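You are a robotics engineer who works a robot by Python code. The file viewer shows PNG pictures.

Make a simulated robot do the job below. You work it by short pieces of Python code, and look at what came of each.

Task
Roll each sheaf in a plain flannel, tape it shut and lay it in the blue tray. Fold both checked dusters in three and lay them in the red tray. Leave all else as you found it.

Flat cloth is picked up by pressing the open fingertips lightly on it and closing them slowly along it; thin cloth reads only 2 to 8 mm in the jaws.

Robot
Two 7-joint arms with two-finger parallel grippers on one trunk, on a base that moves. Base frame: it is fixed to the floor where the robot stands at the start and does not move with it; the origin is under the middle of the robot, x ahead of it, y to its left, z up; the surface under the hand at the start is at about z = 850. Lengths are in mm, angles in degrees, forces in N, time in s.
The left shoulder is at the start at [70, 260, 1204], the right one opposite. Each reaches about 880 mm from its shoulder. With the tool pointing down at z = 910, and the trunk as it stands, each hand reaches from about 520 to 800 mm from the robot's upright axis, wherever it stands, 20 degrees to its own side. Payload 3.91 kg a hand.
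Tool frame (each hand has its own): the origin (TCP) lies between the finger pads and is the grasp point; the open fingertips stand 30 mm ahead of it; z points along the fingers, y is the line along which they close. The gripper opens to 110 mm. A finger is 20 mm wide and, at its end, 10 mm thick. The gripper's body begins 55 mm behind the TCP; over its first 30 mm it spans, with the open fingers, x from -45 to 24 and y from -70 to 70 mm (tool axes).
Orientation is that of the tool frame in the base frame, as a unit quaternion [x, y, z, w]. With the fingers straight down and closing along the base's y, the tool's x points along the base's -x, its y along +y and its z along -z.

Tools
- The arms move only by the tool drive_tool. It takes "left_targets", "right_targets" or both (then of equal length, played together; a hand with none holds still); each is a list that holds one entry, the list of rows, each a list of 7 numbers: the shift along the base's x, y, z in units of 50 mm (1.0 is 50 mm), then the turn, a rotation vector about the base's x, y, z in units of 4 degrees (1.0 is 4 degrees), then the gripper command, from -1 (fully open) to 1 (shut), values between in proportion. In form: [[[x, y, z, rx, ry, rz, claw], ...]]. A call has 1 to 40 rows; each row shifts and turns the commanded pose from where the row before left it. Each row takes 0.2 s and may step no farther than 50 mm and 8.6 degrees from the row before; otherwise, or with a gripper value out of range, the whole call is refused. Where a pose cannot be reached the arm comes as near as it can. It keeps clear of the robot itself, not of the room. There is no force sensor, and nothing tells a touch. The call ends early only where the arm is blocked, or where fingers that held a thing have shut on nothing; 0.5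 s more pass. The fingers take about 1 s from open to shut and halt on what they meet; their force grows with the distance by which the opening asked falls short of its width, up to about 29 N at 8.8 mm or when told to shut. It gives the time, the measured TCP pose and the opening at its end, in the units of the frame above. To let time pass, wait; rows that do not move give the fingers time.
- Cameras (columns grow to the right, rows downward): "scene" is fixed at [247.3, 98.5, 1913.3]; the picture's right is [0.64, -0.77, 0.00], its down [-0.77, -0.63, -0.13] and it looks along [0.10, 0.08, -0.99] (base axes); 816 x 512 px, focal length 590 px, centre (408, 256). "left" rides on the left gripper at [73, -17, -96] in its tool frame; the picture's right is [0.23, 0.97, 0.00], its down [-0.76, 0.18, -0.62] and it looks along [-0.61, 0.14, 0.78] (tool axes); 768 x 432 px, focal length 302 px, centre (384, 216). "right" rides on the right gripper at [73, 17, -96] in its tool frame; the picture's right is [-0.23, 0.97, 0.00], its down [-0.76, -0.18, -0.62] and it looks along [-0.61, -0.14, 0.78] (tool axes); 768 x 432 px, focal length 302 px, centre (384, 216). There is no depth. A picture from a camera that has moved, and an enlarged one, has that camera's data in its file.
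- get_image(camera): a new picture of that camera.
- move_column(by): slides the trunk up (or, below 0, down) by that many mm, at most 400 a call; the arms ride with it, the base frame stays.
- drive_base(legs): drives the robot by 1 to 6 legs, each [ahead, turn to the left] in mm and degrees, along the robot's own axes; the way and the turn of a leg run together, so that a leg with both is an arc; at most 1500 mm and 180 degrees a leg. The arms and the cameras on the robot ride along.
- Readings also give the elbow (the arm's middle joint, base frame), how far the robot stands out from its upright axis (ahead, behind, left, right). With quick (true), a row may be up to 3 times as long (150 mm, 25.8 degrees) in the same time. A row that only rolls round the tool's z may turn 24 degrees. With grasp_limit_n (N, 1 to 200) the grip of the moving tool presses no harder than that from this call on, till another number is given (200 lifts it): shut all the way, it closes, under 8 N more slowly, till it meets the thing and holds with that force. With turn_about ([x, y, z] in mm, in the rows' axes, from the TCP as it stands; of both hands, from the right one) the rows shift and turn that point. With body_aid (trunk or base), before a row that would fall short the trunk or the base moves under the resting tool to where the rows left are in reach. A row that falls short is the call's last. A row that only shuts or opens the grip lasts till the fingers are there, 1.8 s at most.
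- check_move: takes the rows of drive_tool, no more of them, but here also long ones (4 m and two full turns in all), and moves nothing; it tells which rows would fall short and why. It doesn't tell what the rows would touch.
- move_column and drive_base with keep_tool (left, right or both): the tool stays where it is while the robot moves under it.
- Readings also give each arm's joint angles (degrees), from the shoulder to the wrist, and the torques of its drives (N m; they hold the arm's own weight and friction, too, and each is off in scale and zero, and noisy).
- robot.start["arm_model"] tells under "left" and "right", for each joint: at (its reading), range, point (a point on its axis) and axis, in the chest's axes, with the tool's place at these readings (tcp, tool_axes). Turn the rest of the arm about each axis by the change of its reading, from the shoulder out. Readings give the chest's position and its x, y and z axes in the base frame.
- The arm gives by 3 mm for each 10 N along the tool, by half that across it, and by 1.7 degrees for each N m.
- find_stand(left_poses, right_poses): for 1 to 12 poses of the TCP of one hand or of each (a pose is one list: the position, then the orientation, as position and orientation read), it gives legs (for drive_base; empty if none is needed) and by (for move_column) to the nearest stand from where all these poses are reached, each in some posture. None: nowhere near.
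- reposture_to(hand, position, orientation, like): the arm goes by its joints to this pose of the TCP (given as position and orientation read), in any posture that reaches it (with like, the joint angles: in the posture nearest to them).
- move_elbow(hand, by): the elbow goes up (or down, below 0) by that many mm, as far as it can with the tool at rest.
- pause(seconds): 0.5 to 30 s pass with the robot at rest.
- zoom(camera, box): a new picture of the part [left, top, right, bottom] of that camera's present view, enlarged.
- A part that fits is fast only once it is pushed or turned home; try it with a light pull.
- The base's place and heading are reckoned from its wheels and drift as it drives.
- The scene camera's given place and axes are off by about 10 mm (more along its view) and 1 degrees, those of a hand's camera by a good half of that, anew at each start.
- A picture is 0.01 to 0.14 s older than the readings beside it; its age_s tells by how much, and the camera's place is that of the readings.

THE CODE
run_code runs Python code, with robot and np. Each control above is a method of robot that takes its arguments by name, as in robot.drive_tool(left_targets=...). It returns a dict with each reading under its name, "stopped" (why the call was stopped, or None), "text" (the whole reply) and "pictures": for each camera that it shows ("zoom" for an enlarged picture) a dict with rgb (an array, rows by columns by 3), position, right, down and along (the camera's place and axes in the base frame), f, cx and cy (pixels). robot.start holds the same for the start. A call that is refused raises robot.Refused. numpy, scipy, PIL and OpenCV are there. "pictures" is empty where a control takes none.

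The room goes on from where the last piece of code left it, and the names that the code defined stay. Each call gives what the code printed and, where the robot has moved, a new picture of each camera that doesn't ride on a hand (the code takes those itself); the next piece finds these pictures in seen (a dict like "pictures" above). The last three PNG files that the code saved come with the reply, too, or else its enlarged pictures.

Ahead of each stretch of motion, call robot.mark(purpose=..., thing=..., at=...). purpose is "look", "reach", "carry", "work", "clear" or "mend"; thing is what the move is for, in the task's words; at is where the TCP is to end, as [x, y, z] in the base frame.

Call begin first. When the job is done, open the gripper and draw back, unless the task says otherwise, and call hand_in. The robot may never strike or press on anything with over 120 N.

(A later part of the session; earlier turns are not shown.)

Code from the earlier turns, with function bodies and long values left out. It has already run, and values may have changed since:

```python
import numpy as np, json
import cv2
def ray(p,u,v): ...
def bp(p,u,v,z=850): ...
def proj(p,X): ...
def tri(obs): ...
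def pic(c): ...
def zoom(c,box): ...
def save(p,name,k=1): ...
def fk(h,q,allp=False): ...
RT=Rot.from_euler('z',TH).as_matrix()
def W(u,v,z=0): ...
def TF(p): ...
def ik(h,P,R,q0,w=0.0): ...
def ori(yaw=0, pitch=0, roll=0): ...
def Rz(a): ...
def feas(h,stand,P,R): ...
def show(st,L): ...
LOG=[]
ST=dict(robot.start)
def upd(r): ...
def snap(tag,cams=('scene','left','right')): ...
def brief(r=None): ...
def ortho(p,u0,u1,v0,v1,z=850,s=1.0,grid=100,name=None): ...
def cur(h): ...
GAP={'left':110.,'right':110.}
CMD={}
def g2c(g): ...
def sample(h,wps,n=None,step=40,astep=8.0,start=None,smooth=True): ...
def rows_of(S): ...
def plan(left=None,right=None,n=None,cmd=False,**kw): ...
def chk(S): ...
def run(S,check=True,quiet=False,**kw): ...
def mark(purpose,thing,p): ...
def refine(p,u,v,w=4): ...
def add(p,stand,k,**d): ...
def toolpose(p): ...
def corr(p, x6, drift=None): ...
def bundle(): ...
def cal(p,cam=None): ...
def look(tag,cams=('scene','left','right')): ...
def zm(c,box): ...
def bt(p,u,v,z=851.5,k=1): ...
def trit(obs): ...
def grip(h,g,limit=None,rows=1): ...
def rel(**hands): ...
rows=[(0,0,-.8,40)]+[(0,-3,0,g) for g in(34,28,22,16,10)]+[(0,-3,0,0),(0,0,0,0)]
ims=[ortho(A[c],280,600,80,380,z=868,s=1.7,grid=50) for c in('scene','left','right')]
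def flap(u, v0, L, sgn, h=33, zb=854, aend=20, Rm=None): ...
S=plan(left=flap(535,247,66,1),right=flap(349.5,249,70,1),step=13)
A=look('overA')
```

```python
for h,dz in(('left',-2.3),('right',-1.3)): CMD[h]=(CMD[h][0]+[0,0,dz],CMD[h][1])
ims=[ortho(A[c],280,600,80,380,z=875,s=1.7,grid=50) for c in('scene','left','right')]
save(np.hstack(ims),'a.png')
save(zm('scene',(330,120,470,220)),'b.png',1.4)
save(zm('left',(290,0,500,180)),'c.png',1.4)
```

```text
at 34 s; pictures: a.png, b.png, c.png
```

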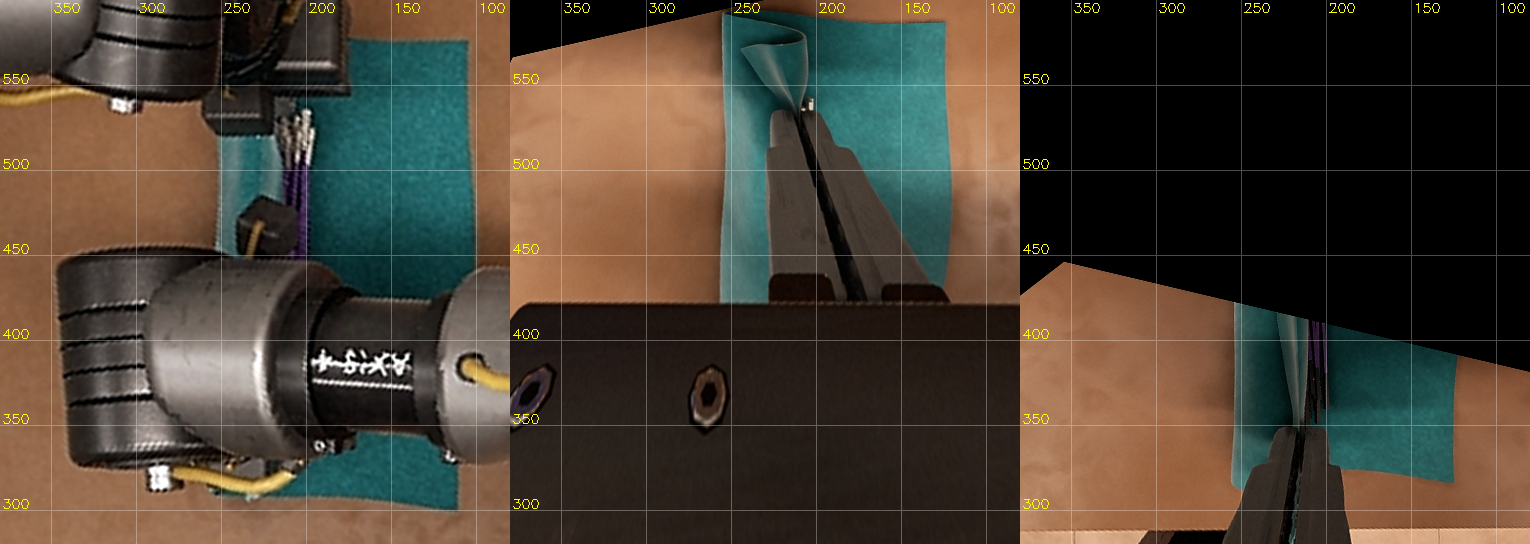

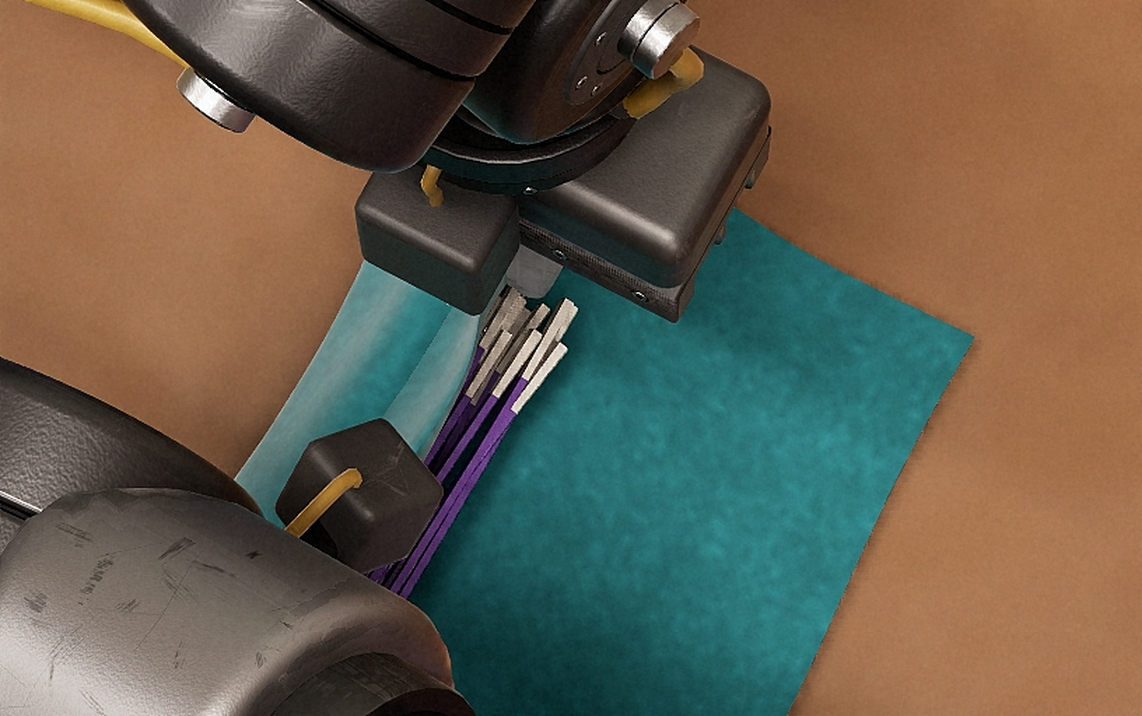

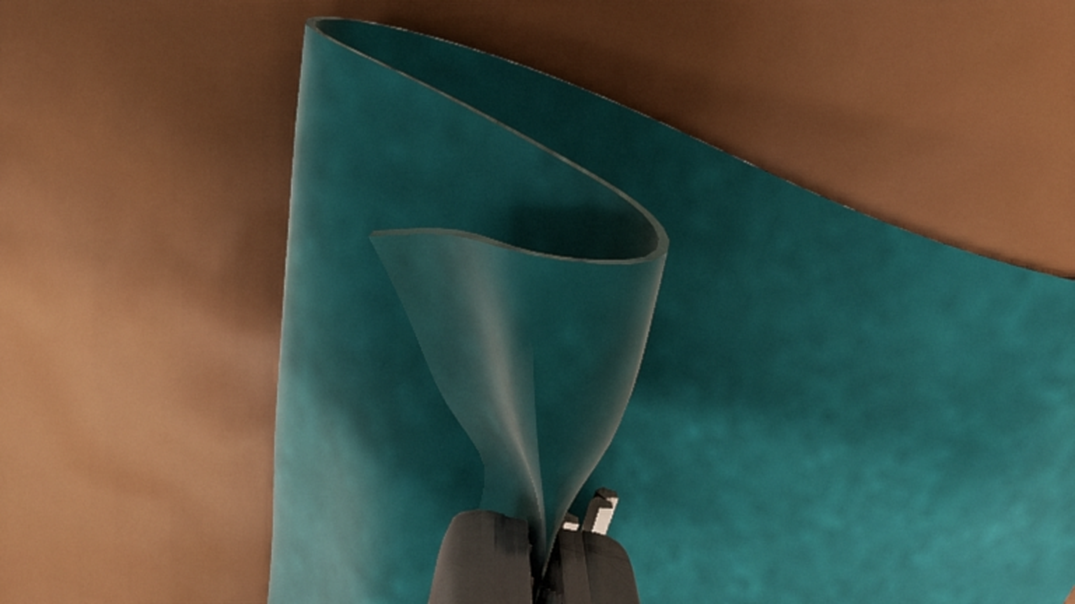

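```python
mark('work','teal flannel',(350,193,927))
rows=[(0,-5,-1,0),(0,-3,0,14),(0,-6,0,26),(0,-6,0,36),(0,0,0,36)]
rel(left=rows,right=rows)
A=look('relA')
save(np.vstack([A['left']['rgb'],A['right']['rgb']]),'a.png',1.5)
```

```text
left [535.8 195.8 925.1] gap 35.5 tq [16.76, 1.8, 5.68, -4.25, 0.01, -0.09, -0.15]
right [350.  193.  927.6] gap 35.5 tq [19.8, 1.4, 7.02, -0.52, -0.08, 0.03, -0.02]
at 35 s; pictures: scene, a.png
```

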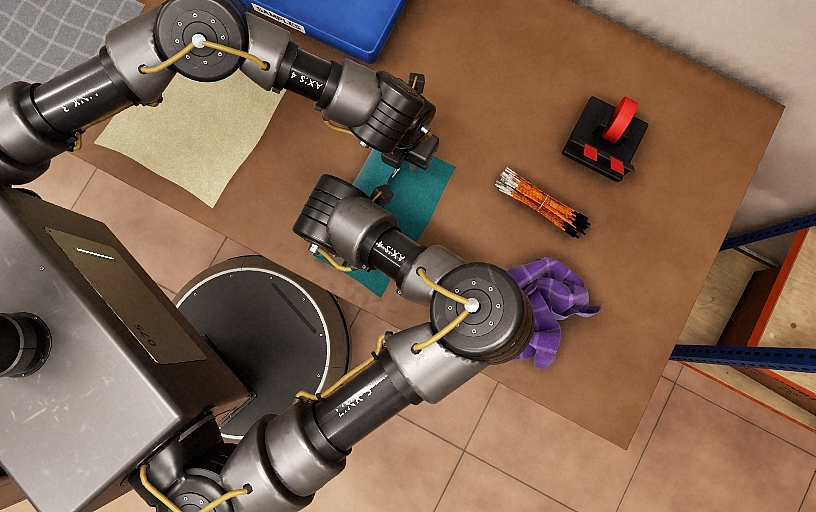

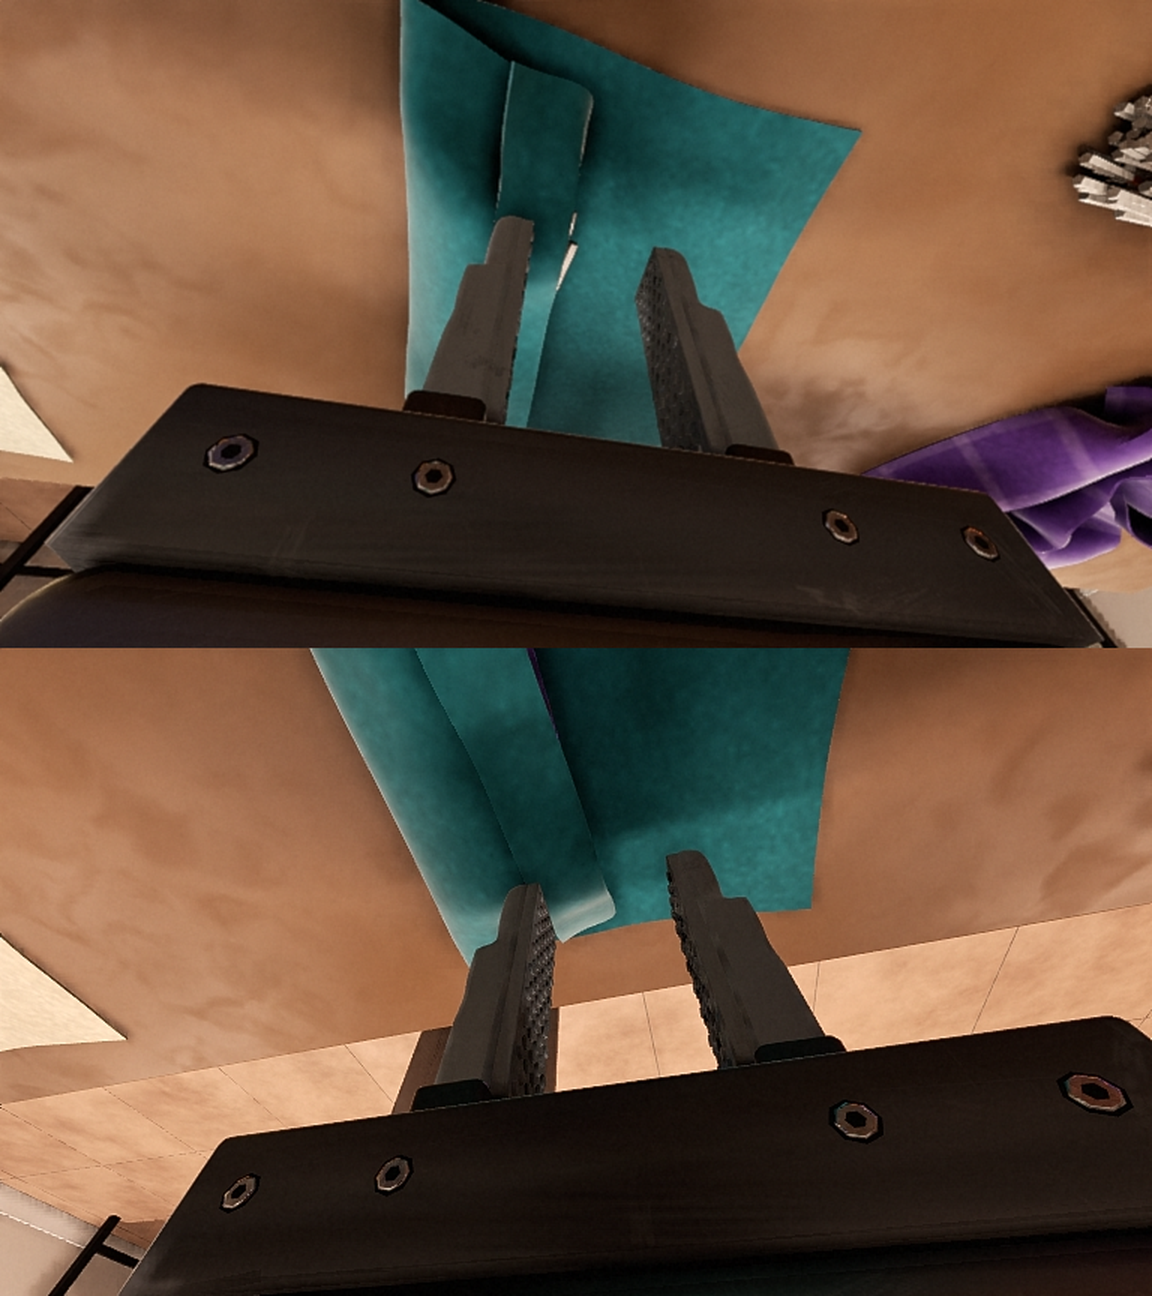

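```python
mark('work','teal flannel',(350,155,921))
rel(left=[(0,-2,-4,36)]+[(0,-8,0,36)]*5,right=[(0,-1,-6,36)]+[(0,-8,0,36)]*5)
A=look('sweepA')
save(np.vstack([A['left']['rgb'],A['right']['rgb']]),'a.png',1.5)
```

```text
left [535.2 152.5 920.6] gap 35.5 tq [17.03, 3.19, 4.81, -4.34, -0.05, -0.21, -0.05]
right [349.8 151.5 920.9] gap 35.5 tq [19.17, 0.71, 6.88, -0.16, 0.0, -0.07, -0.06]
at 37 s; pictures: scene, a.png
```

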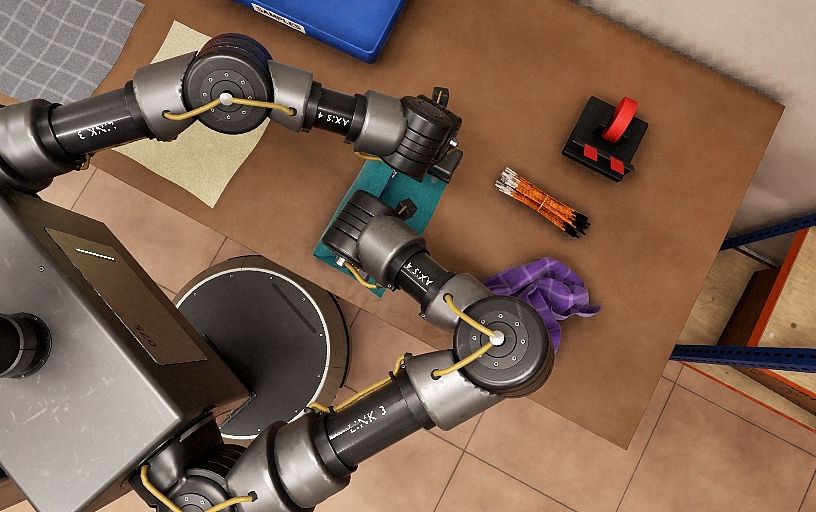

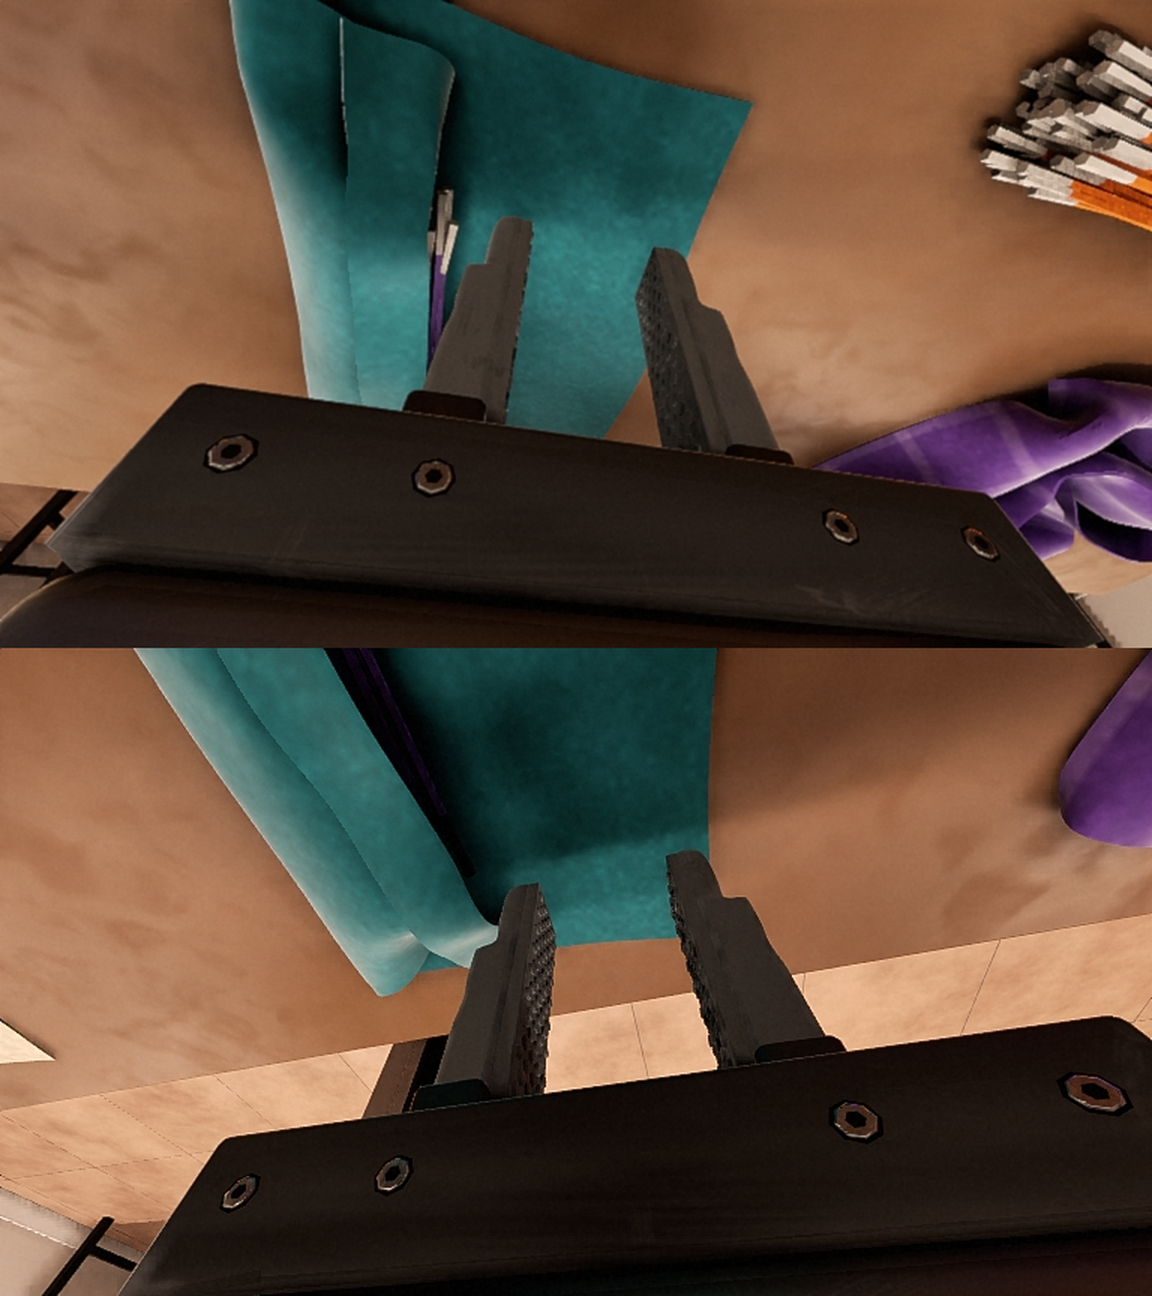

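```python
def L(tag,c): return cal([p for p in LOG if p['tag']==tag and p['cam']==c][-1])
print('hem corner far',trit([(L('relA','left'),513/1.5,62/1.5),(A['left'],342/1.5,18/1.5)]))
print('TFR',trit([(L('relA','left'),861/1.5,130/1.5),(A['left'],752/1.5,103/1.5)]))
for z in(880,886):
    ims=[ortho(A[c],280,600,130,310,z=z,s=2.2,grid=25) for c in('scene','left','right')]
    save(np.hstack(ims),f'a{z}.png')
save(zm('left',(130,0,380,260)),'c.png',1.4)
```

```text
hem corner far (array([582.4, 227.2, 875.3]), [array([ 0.1, -0.6]), array([0. , 0.6])])
TFR (array([584. , 107. , 852.4]), [array([-0.2,  0.4]), array([ 0.1, -0.4])])
at 37 s; pictures: a880.png, a886.png, c.png
```

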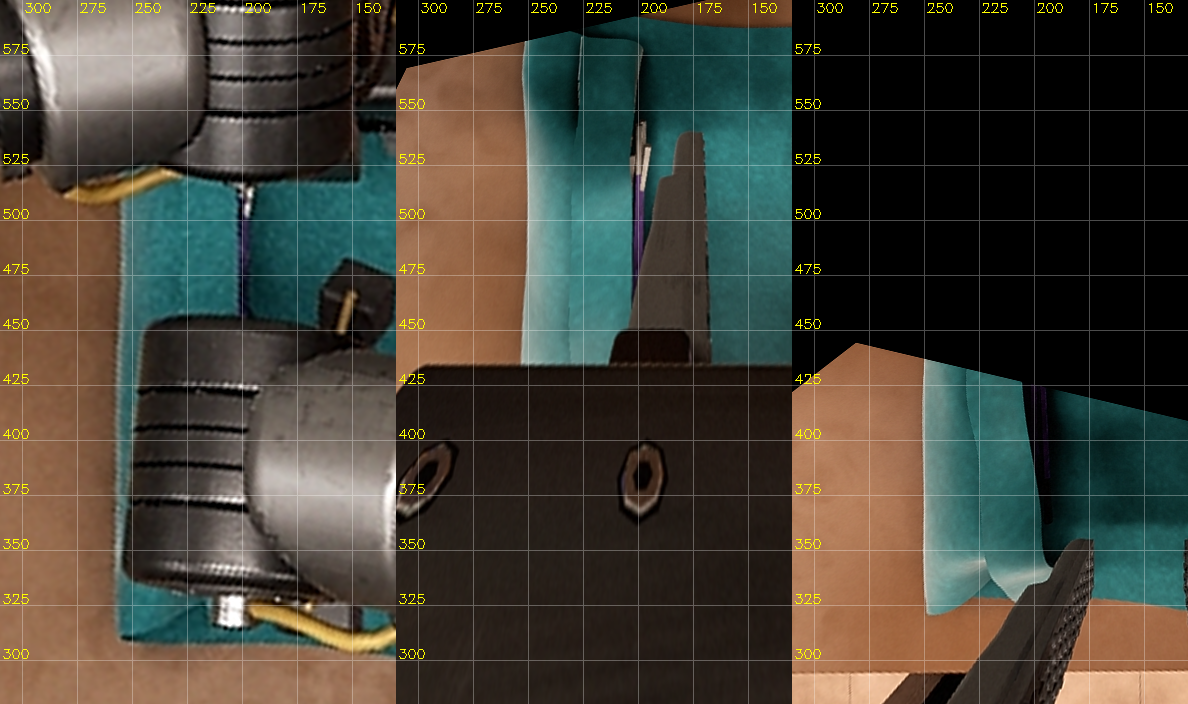

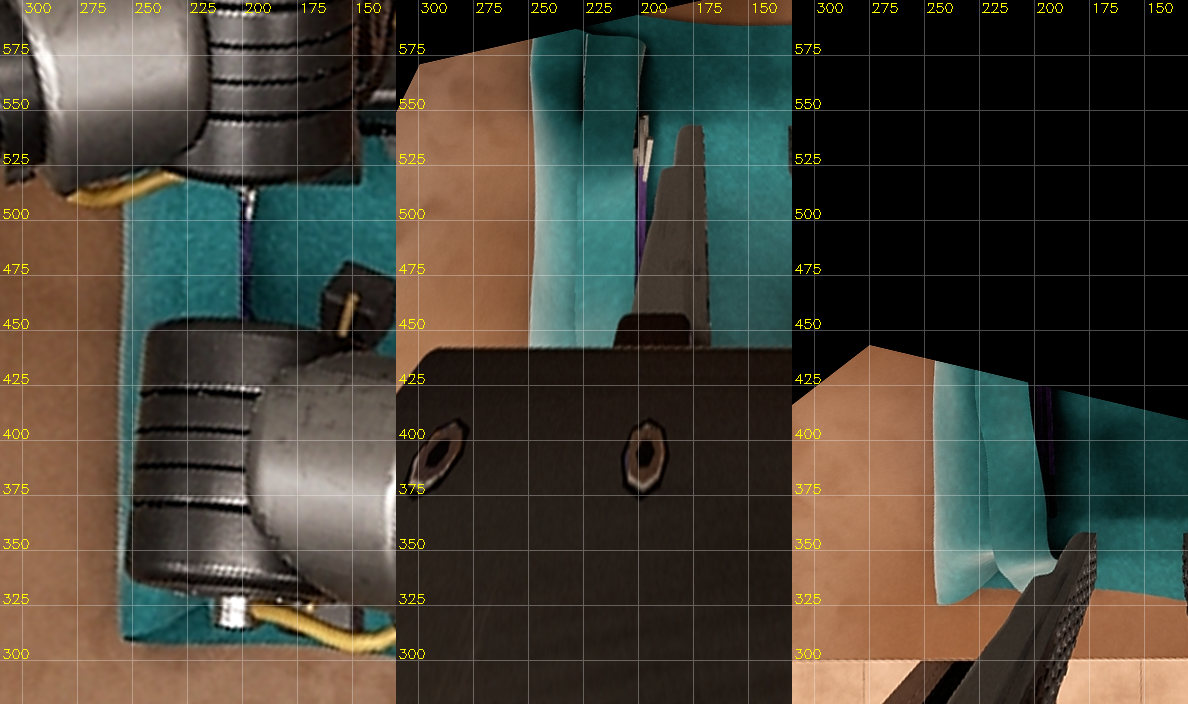

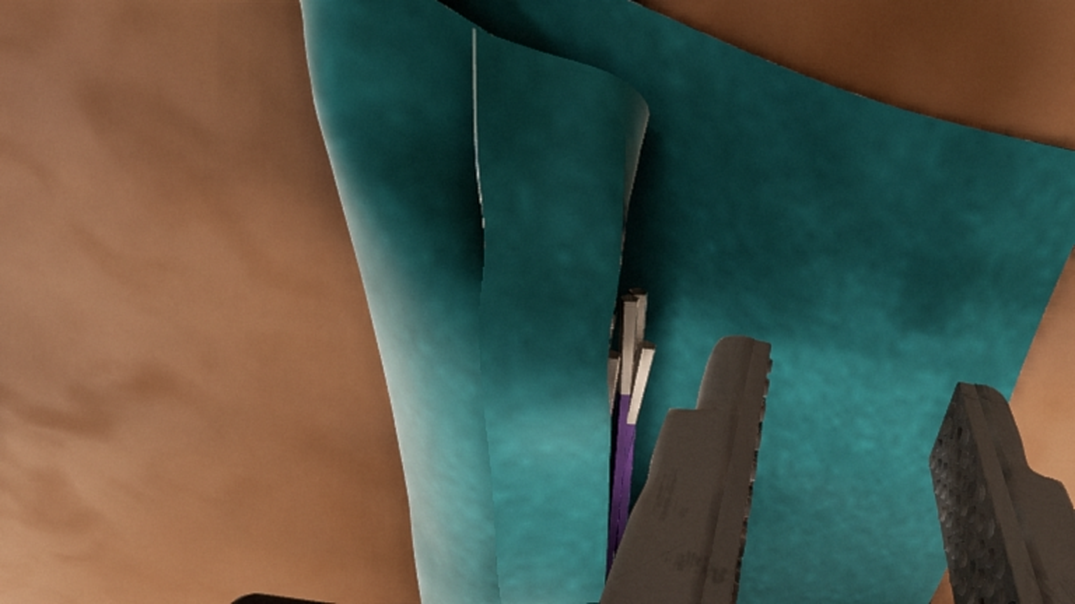

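```python
print(CMD['left'][0],CMD['right'][0])
mark('mend','teal flannel',(355,201,916))
run(plan(left=[((532,175,926),ori(180),36),((529,199,923),ori(180),36),((529,201,916.5),ori(180),36)],right=[((352,175,926),ori(180),36),((355,199,923),ori(180),36),((355,201,915.5),ori(180),36)],step=14,cmd=True))
print(ST['left_joint torques'],ST['right_joint torques'])
A=look('hem1')
save(np.vstack([A['left']['rgb'],A['right']['rgb']]),'a.png',1.5)
```

```text
[535.   153.99 920.99] [349.5  153.23 921.35]
left rows 4 at [529.7 200.6 916.8] err [ 0.7 -0.4  0.3] [-0.2  0.6  0.2] gap 35.5 q [ 102  -11 -120   67  -63   23   10]
right rows 4 at [355.5 199.1 914.9] err [ 0.5 -1.9 -0.6] [-0.1  0.4 -0. ] gap 35.5 q [ 102   11 -111  122  -68    0    0]
[16.69, 1.17, 5.97, -3.48, -0.12, -0.03, -0.16] [19.25, 1.69, 6.96, -0.14, 0.09, -0.09, -0.08]
at 38 s; pictures: scene, a.png
```

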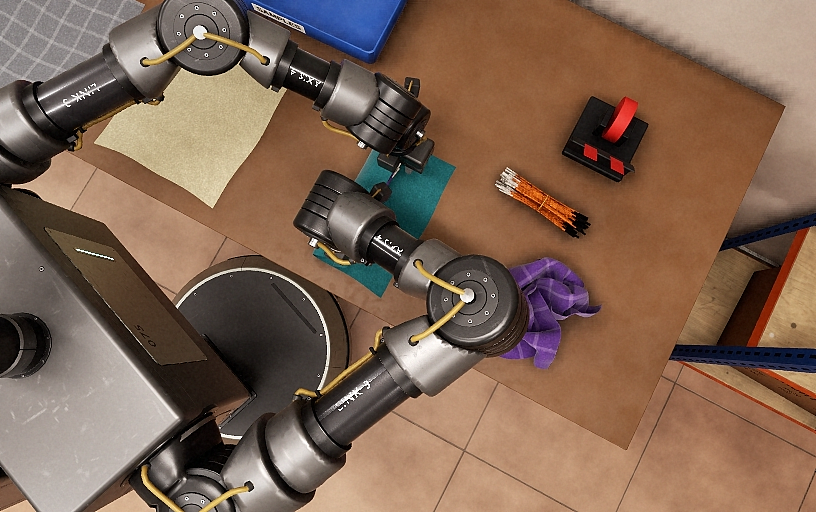

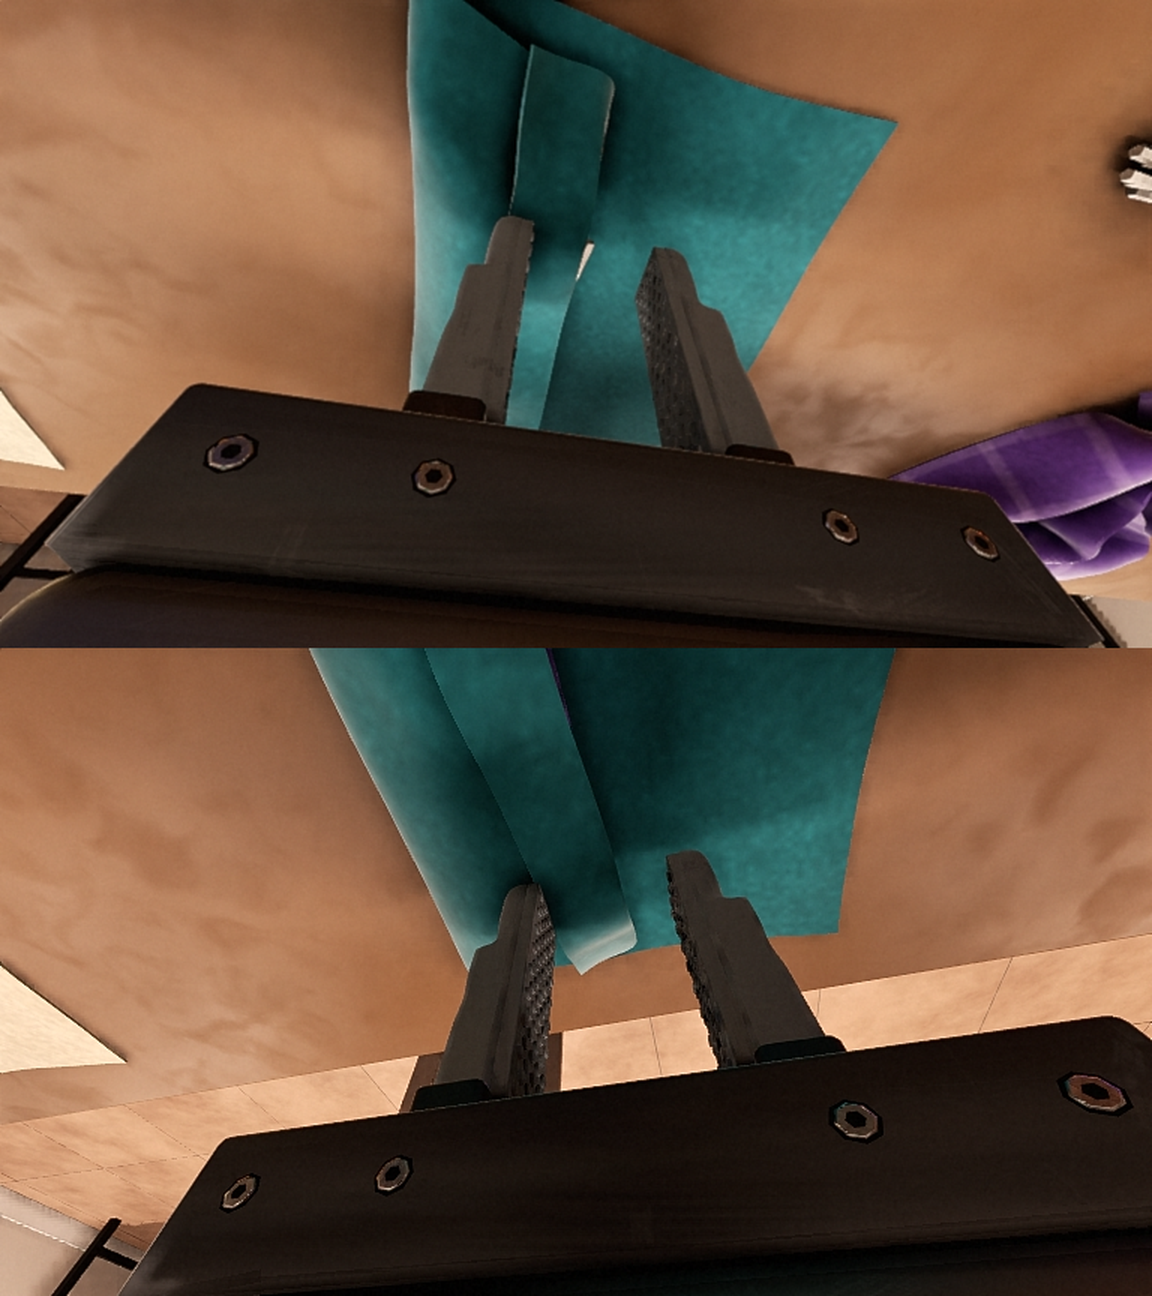

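```python
def patch(p,u,v,z,hu,hv,s=1.5):
    im=ortho(p,u-hu,u+hu,v-hv,v+hv,z=z,s=s,grid=0).astype(np.float32).mean(2)
    return cv2.GaussianBlur(im,(0,0),.8)-cv2.GaussianBlur(im,(0,0),4)
def height(pa,pb,u,v,z0=848,z1=900,hu=12,hv=7,dz=.5):
    zs=np.arange(z0,z1,dz);sc=[]
    for z in zs:
        a=patch(pa,u,v,z,hu,hv);b=patch(pb,u,v,z,hu,hv);a=a-a.mean();b=b-b.mean()
        sc.append((a*b).sum()/np.sqrt((a*a).sum()*(b*b).sum()+1e-9))
    i=int(np.argmax(sc));return float(zs[i]),round(float(sc[i]),2)
for u in(380,400):
    print(u,[(v,height(L('sweepA','right'),L('relA','right'),u,v)) for v in(245,237,227,214,170,140)])
for u in(500,520,555):
    print(u,[(v,height(L('sweepA','left'),L('hem1','left'),u,v)) for v in(245,237,227,212,170,140)])
```

```text
380 [(245, (878.0, 0.9)), (237, (883.0, 0.89)), (227, (887.0, 0.86)), (214, (888.0, 0.72)), (170, (899.5, 0.6)), (140, (853.5, 0.84))]
400 [(245, (878.0, 0.9)), (237, (882.5, 0.85)), (227, (887.0, 0.87)), (214, (886.5, 0.56)), (170, (855.0, -0.02)), (140, (853.0, 0.03))]
500 [(245, (862.5, 0.6)), (237, (864.0, 0.56)), (227, (898.0, 0.35)), (212, (881.5, 0.3)), (170, (857.0, 0.04)), (140, (856.5, 0.41))]
520 [(245, (864.5, 0.72)), (237, (891.0, 0.46)), (227, (899.0, 0.24)), (212, (888.0, 0.34)), (170, (859.5, 0.2)), (140, (853.5, 0.75))]
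555 [(245, (877.0, 0.91)), (237, (876.5, 0.92)), (227, (880.5, 0.9)), (212, (879.0, 0.7)), (170, (853.5, 0.75)), (140, (853.5, 0.78))]
at 38 s; pictures: none, as the robot has not moved
```

```python
mark('mend','teal flannel',(355,166,897))
prof=[(0,0,-.8,36),(0,-5,0,36),(0,-5,-.4,36),(0,-4,-.8,36),(0,-4,-1.2,36),(0,-3,-1.5,36),(0,-3,-2,36),(0,-3,-3,36),(0,-3,-4,36),(0,-3,-5,36)]
rel(left=prof,right=prof)
A=look('hem2')
save(np.vstack([A['left']['rgb'],A['right']['rgb']]),'a.png',1.5)
```

```text
left [529.1 168.4 909.3] gap 35.8 tq [8.46, 0.4, 2.68, -0.43, 0.7, -0.53, -0.03]
right [356.  166.7 897.1] gap 35.5 tq [19.27, 1.42, 6.85, -0.37, 0.11, 0.02, -0.08]
at 41 s; pictures: scene, a.png
```

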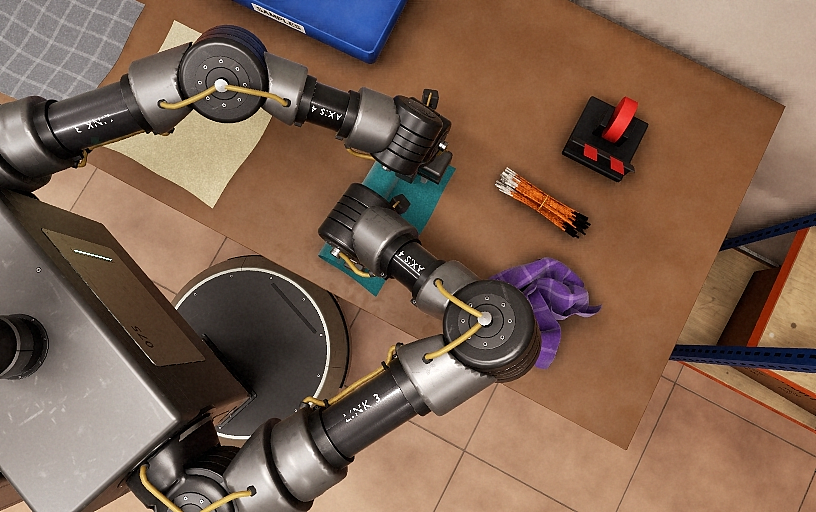

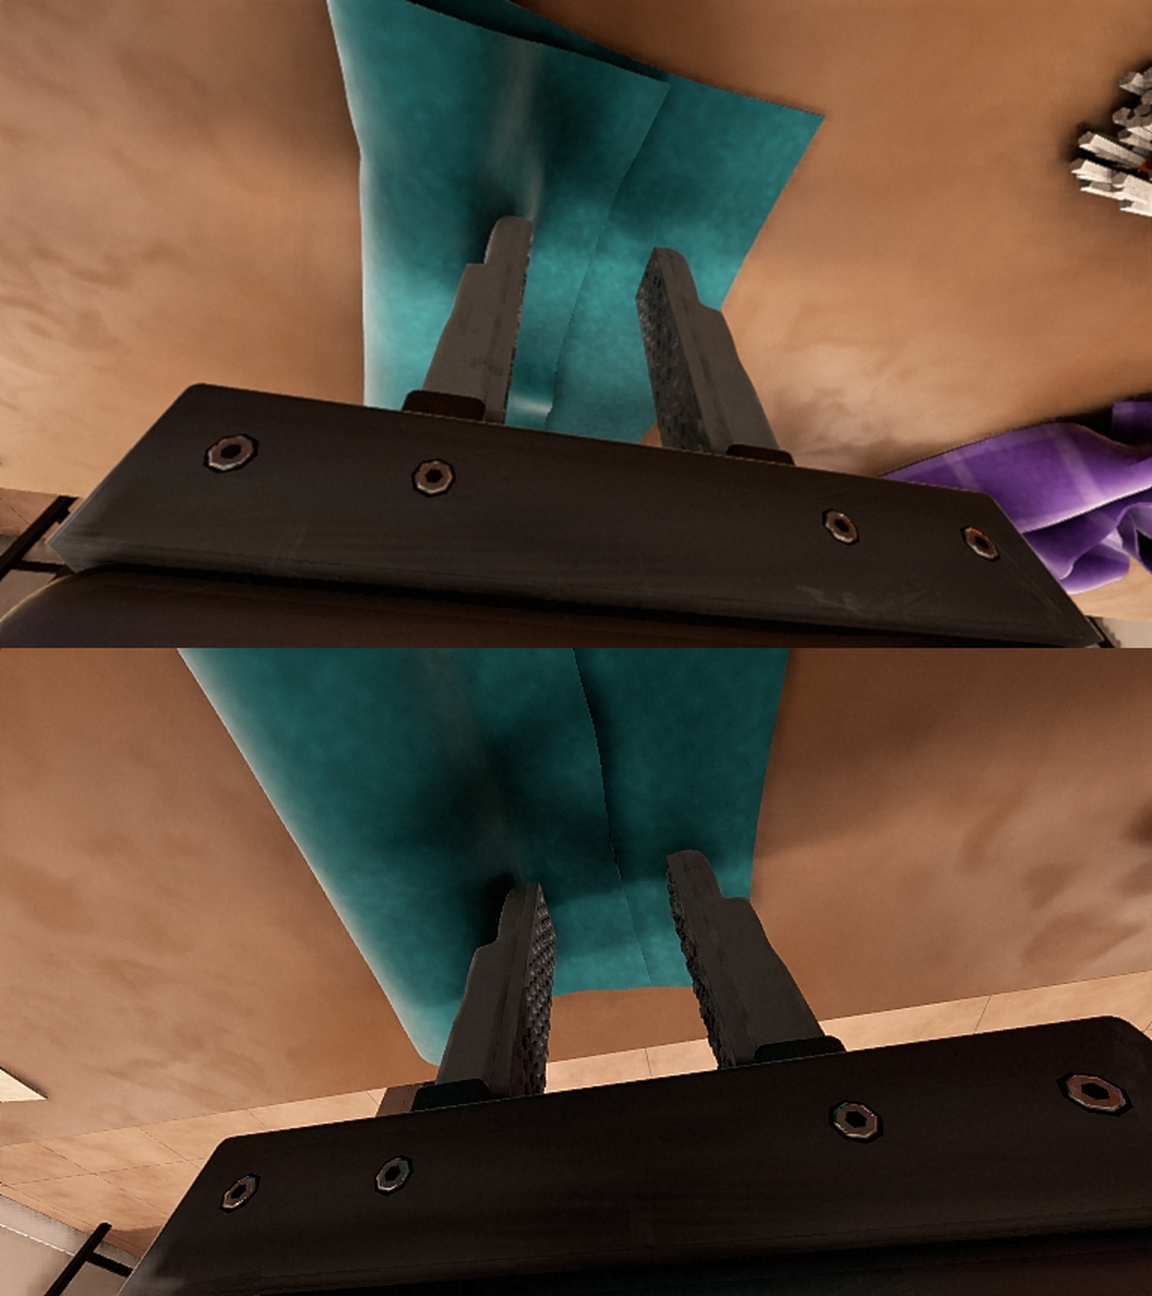

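```python
mark('clear','teal flannel',(352,140,950))
run(plan(left=[((529,168,925),ori(180),36),((533,160,950),ori(180),26)],right=[((355,164,922),ori(180),36),((352,135,950),ori(180),26)],step=18,cmd=True))
A=look('afterA')
ims=[ortho(A[c],280,600,80,290,z=855,s=2.2,grid=25) for c in('scene','left','right')]
save(np.hstack(ims),'b.png')
save(np.vstack([A['left']['rgb'],A['right']['rgb']]),'a.png',1.5)
```

```text
left rows 4 at [533.3 159.1 950.1] err [ 0.3 -0.9  0.1] [-0.2  0.4  0.1] gap 25.4 q [ 104  -20 -123   53  -66   33    5]
right rows 4 at [352.9 133.9 949.2] err [ 0.9 -1.1 -0.8] [0.1 0.2 0.1] gap 25.9 q [ 107   22 -112  126  -69    4   -7]
at 43 s; pictures: scene, b.png, a.png
```

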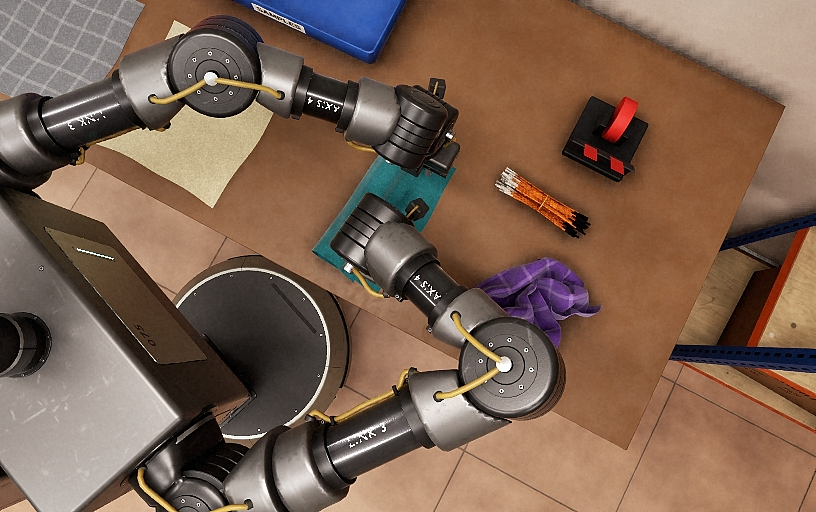

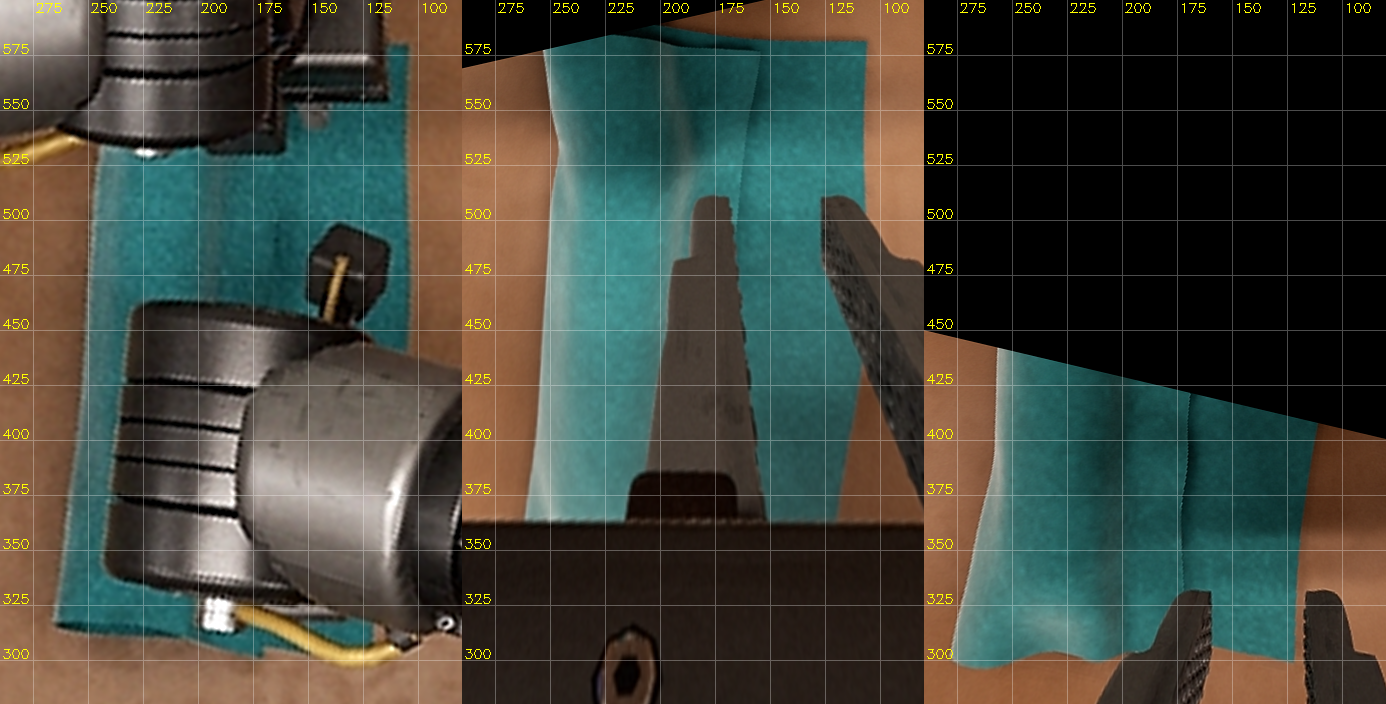

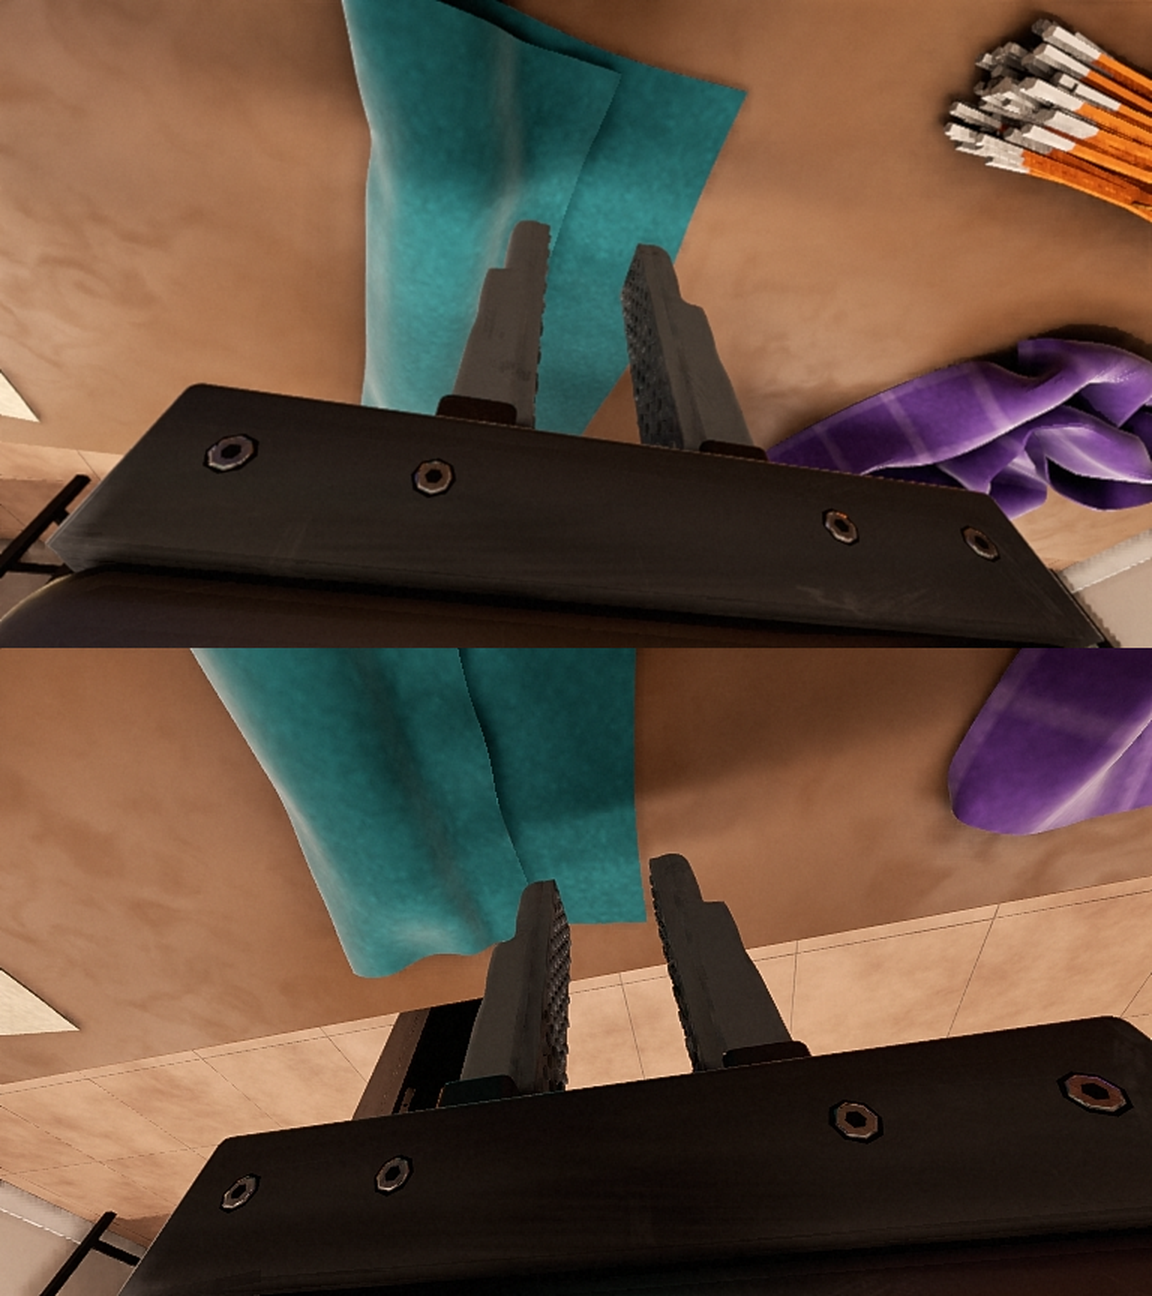

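```python
zs=zm('scene',(340,140,460,230));zl=zm('left',(220,0,520,290));zr=zm('right',(110,0,450,230))
for u in(475,500,520):
    print(u,[(v,)+height(zs,zl,u,v,z1=892,dz=1,hu=12,hv=6) for v in(245,235,225,215,205,195,185,175)])
for u in(385,405):
    print(u,[(v,)+height(zr,zl,u,v,z1=892,dz=1,hu=12,hv=6) for v in(250,240,230,220,210,200)])
ims=[ortho(p,280,600,80,290,z=878,s=2.2,grid=25) for p in(zs,zl,zr)]
save(np.hstack(ims),'b.png')
for nm,P,R in(('vert',(535,122,881),ori(180)),('pitch15',(527,122,880),ori(180,15)),('yaw270 roll-15',(535,122,880),ori(270,0,-15))):
    print(nm,chk(plan(left=[(P,R,26)],cmd=True)))
```

```text
475 [(245, 871.0, 0.93), (235, 883.0, 0.71), (225, 885.0, 0.57), (215, 886.0, 0.65), (205, 885.0, 0.46), (195, 860.0, 0.12), (185, 869.0, 0.28), (175, 867.0, 0.19)]
500 [(245, 871.0, 0.94), (235, 881.0, 0.64), (225, 885.0, 0.66), (215, 886.0, 0.71), (205, 886.0, 0.48), (195, 875.0, 0.22), (185, 890.0, 0.23), (175, 884.0, 0.13)]
520 [(245, 873.0, 0.63), (235, 848.0, 0.41), (225, 877.0, 0.12), (215, 872.0, 0.23), (205, 871.0, 0.31), (195, 858.0, 0.17), (185, 853.0, 0.2), (175, 849.0, 0.29)]
385 [(250, 851.0, 0.77), (240, 861.0, 0.75), (230, 848.0, 0.39), (220, 848.0, 0.4), (210, 871.0, 0.38), (200, 885.0, 0.18)]
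405 [(250, 851.0, 0.84), (240, 871.0, 0.91), (230, 864.0, 0.31), (220, 864.0, 0.44), (210, 874.0, 0.38), (200, 859.0, 0.33)]
vert left hand would fall short: row 1, 2 (row 1: joint 2 at its end (1 is at the shoulder); short by 11.0 mm and 0.0 degrees; no clear posture reaches the last pose from here; it does with the base 100.0 mm ahead and 0.0 to the left and the trunk moved by 150.0; it does with the tool turned by [-8.0, -13.0, 0.0] degrees about the base axes; with body_aid the robot looks for a place from which the rows are in reach)
pitch15 left hand would fall short: row 2 (row 2: joint 2, 5 at its end (1 is at the shoulder); short by 21.0 mm and 4.0 degrees; no clear posture reaches the last pose from here; it does with the tool turned by [-14.0, -3.0, -4.0] degrees about the base axes; with body_aid the robot looks for a place from which the rows are in reach)
yaw270 roll-15 every row is in reach
at 43 s; pictures: scene, b.png
```

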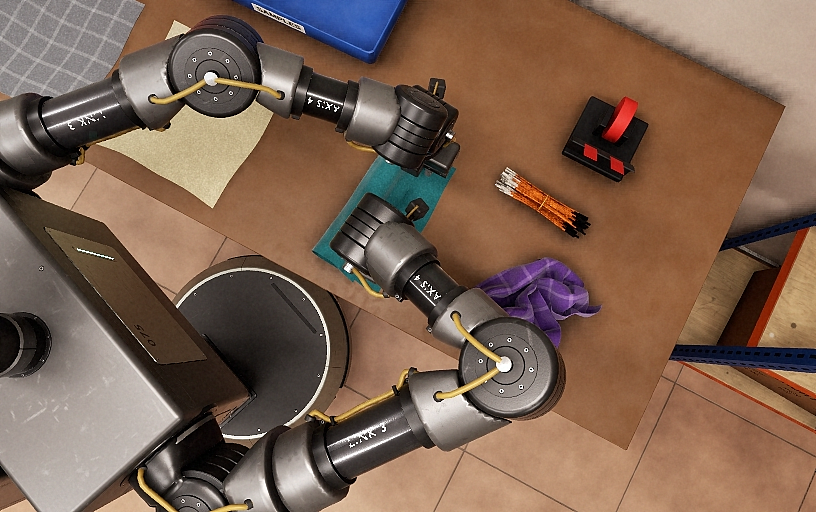

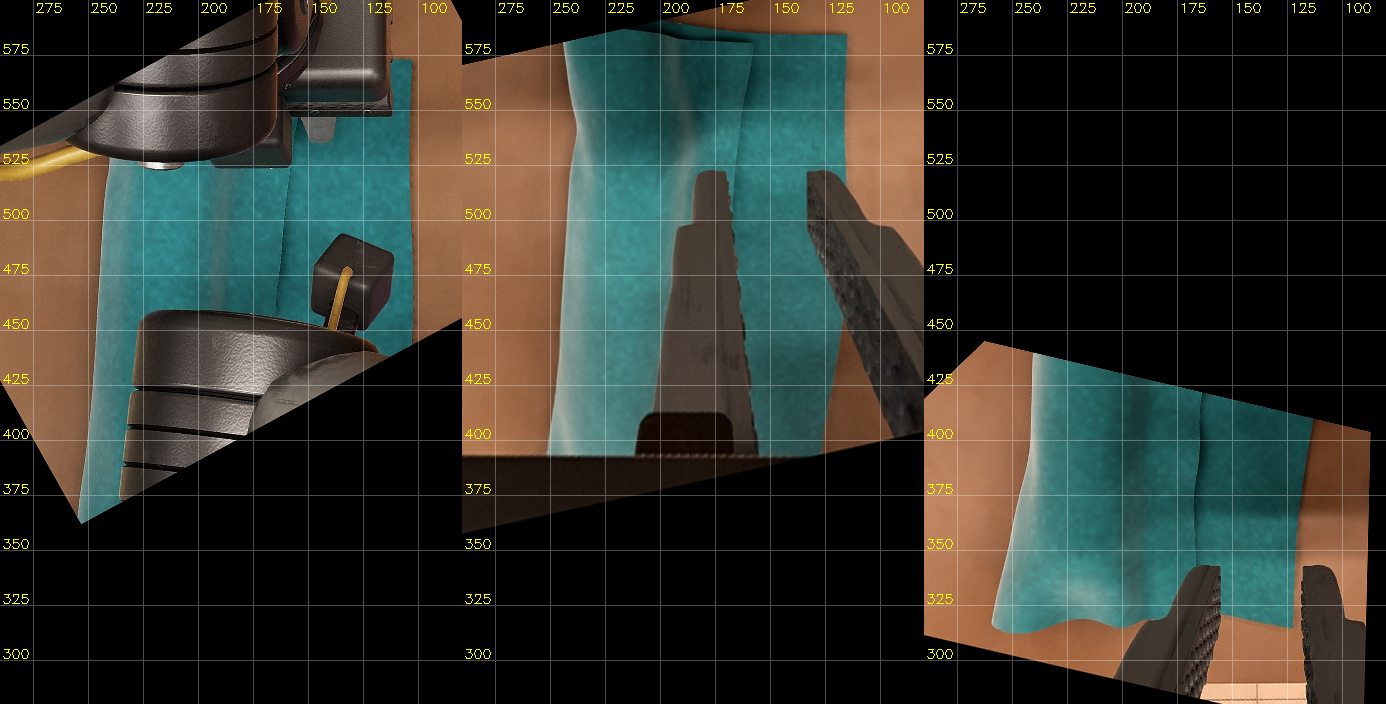

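```python
mark('reach','teal flannel',(352,135,950))
r=upd(robot.drive_base(legs=[[0,-12]],keep_tool='both'));brief()
def sync():
    for h in('left','right'):CMD[h]=cur(h)
sync()
B=look('turned')
# shift of the picture content against the pictures before the turn = drift of the odometry
def shift(pa,pb,box,z=852,s=2):
    a=ortho(pa,*box,z=z,s=s,grid=0).astype(np.float32).mean(2);b=ortho(pb,*box,z=z,s=s,grid=0).astype(np.float32).mean(2)
    m=12*s;t=a[m:-m,m:-m];r=cv2.matchTemplate(b,t,cv2.TM_CCOEFF_NORMED);_,sc,_,(x,y)=cv2.minMaxLoc(r)
    return (-(y-m)/s,-(x-m)/s,round(sc,2))
print(shift(A['left'],B['left'],(540,610,70,150)),shift(A['right'],B['right'],(335,410,80,160)))
for h,u in(('left',530),('right',355)):
    o=ortho(B[h],u-15,u+15,80,150,z=852.7,s=4,grid=0).astype(int);m=(o[...,1]-o[...,0])>15
    print(h,[150-(np.where(m[i])[0].max()+1)/4 for i in(5,60,115) if m[i].any()])
print(chk(plan(left=[((530,118,881),ori(180),26)],right=[((355,128,881),ori(180),26)])))
print(chk(plan(left=[((530,245,920),ori(180),26)],right=[((355,255,920),ori(180),26)])))
```

```text
t 46.0 stopped None base [-73.9, 407.6, -19.8] chest 1204.0
  left uvz [532.9 159.  949.7] gap 25.4 q [ 105    1 -118   76  -66   22   17]
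  right uvz [352.5 133.3 949.8] gap 25.9 q [ 106    8 -109  113  -69    8  -18]
(0.5, 0.0, 0.99) (-4.0, 1.0, 0.82)
left [np.float64(106.5), np.float64(106.5), np.float64(106.0)]
right [np.float64(118.0), np.float64(119.5), np.float64(120.75)]
every row is in reach
every row is in reach
at 46 s; pictures: scene
```

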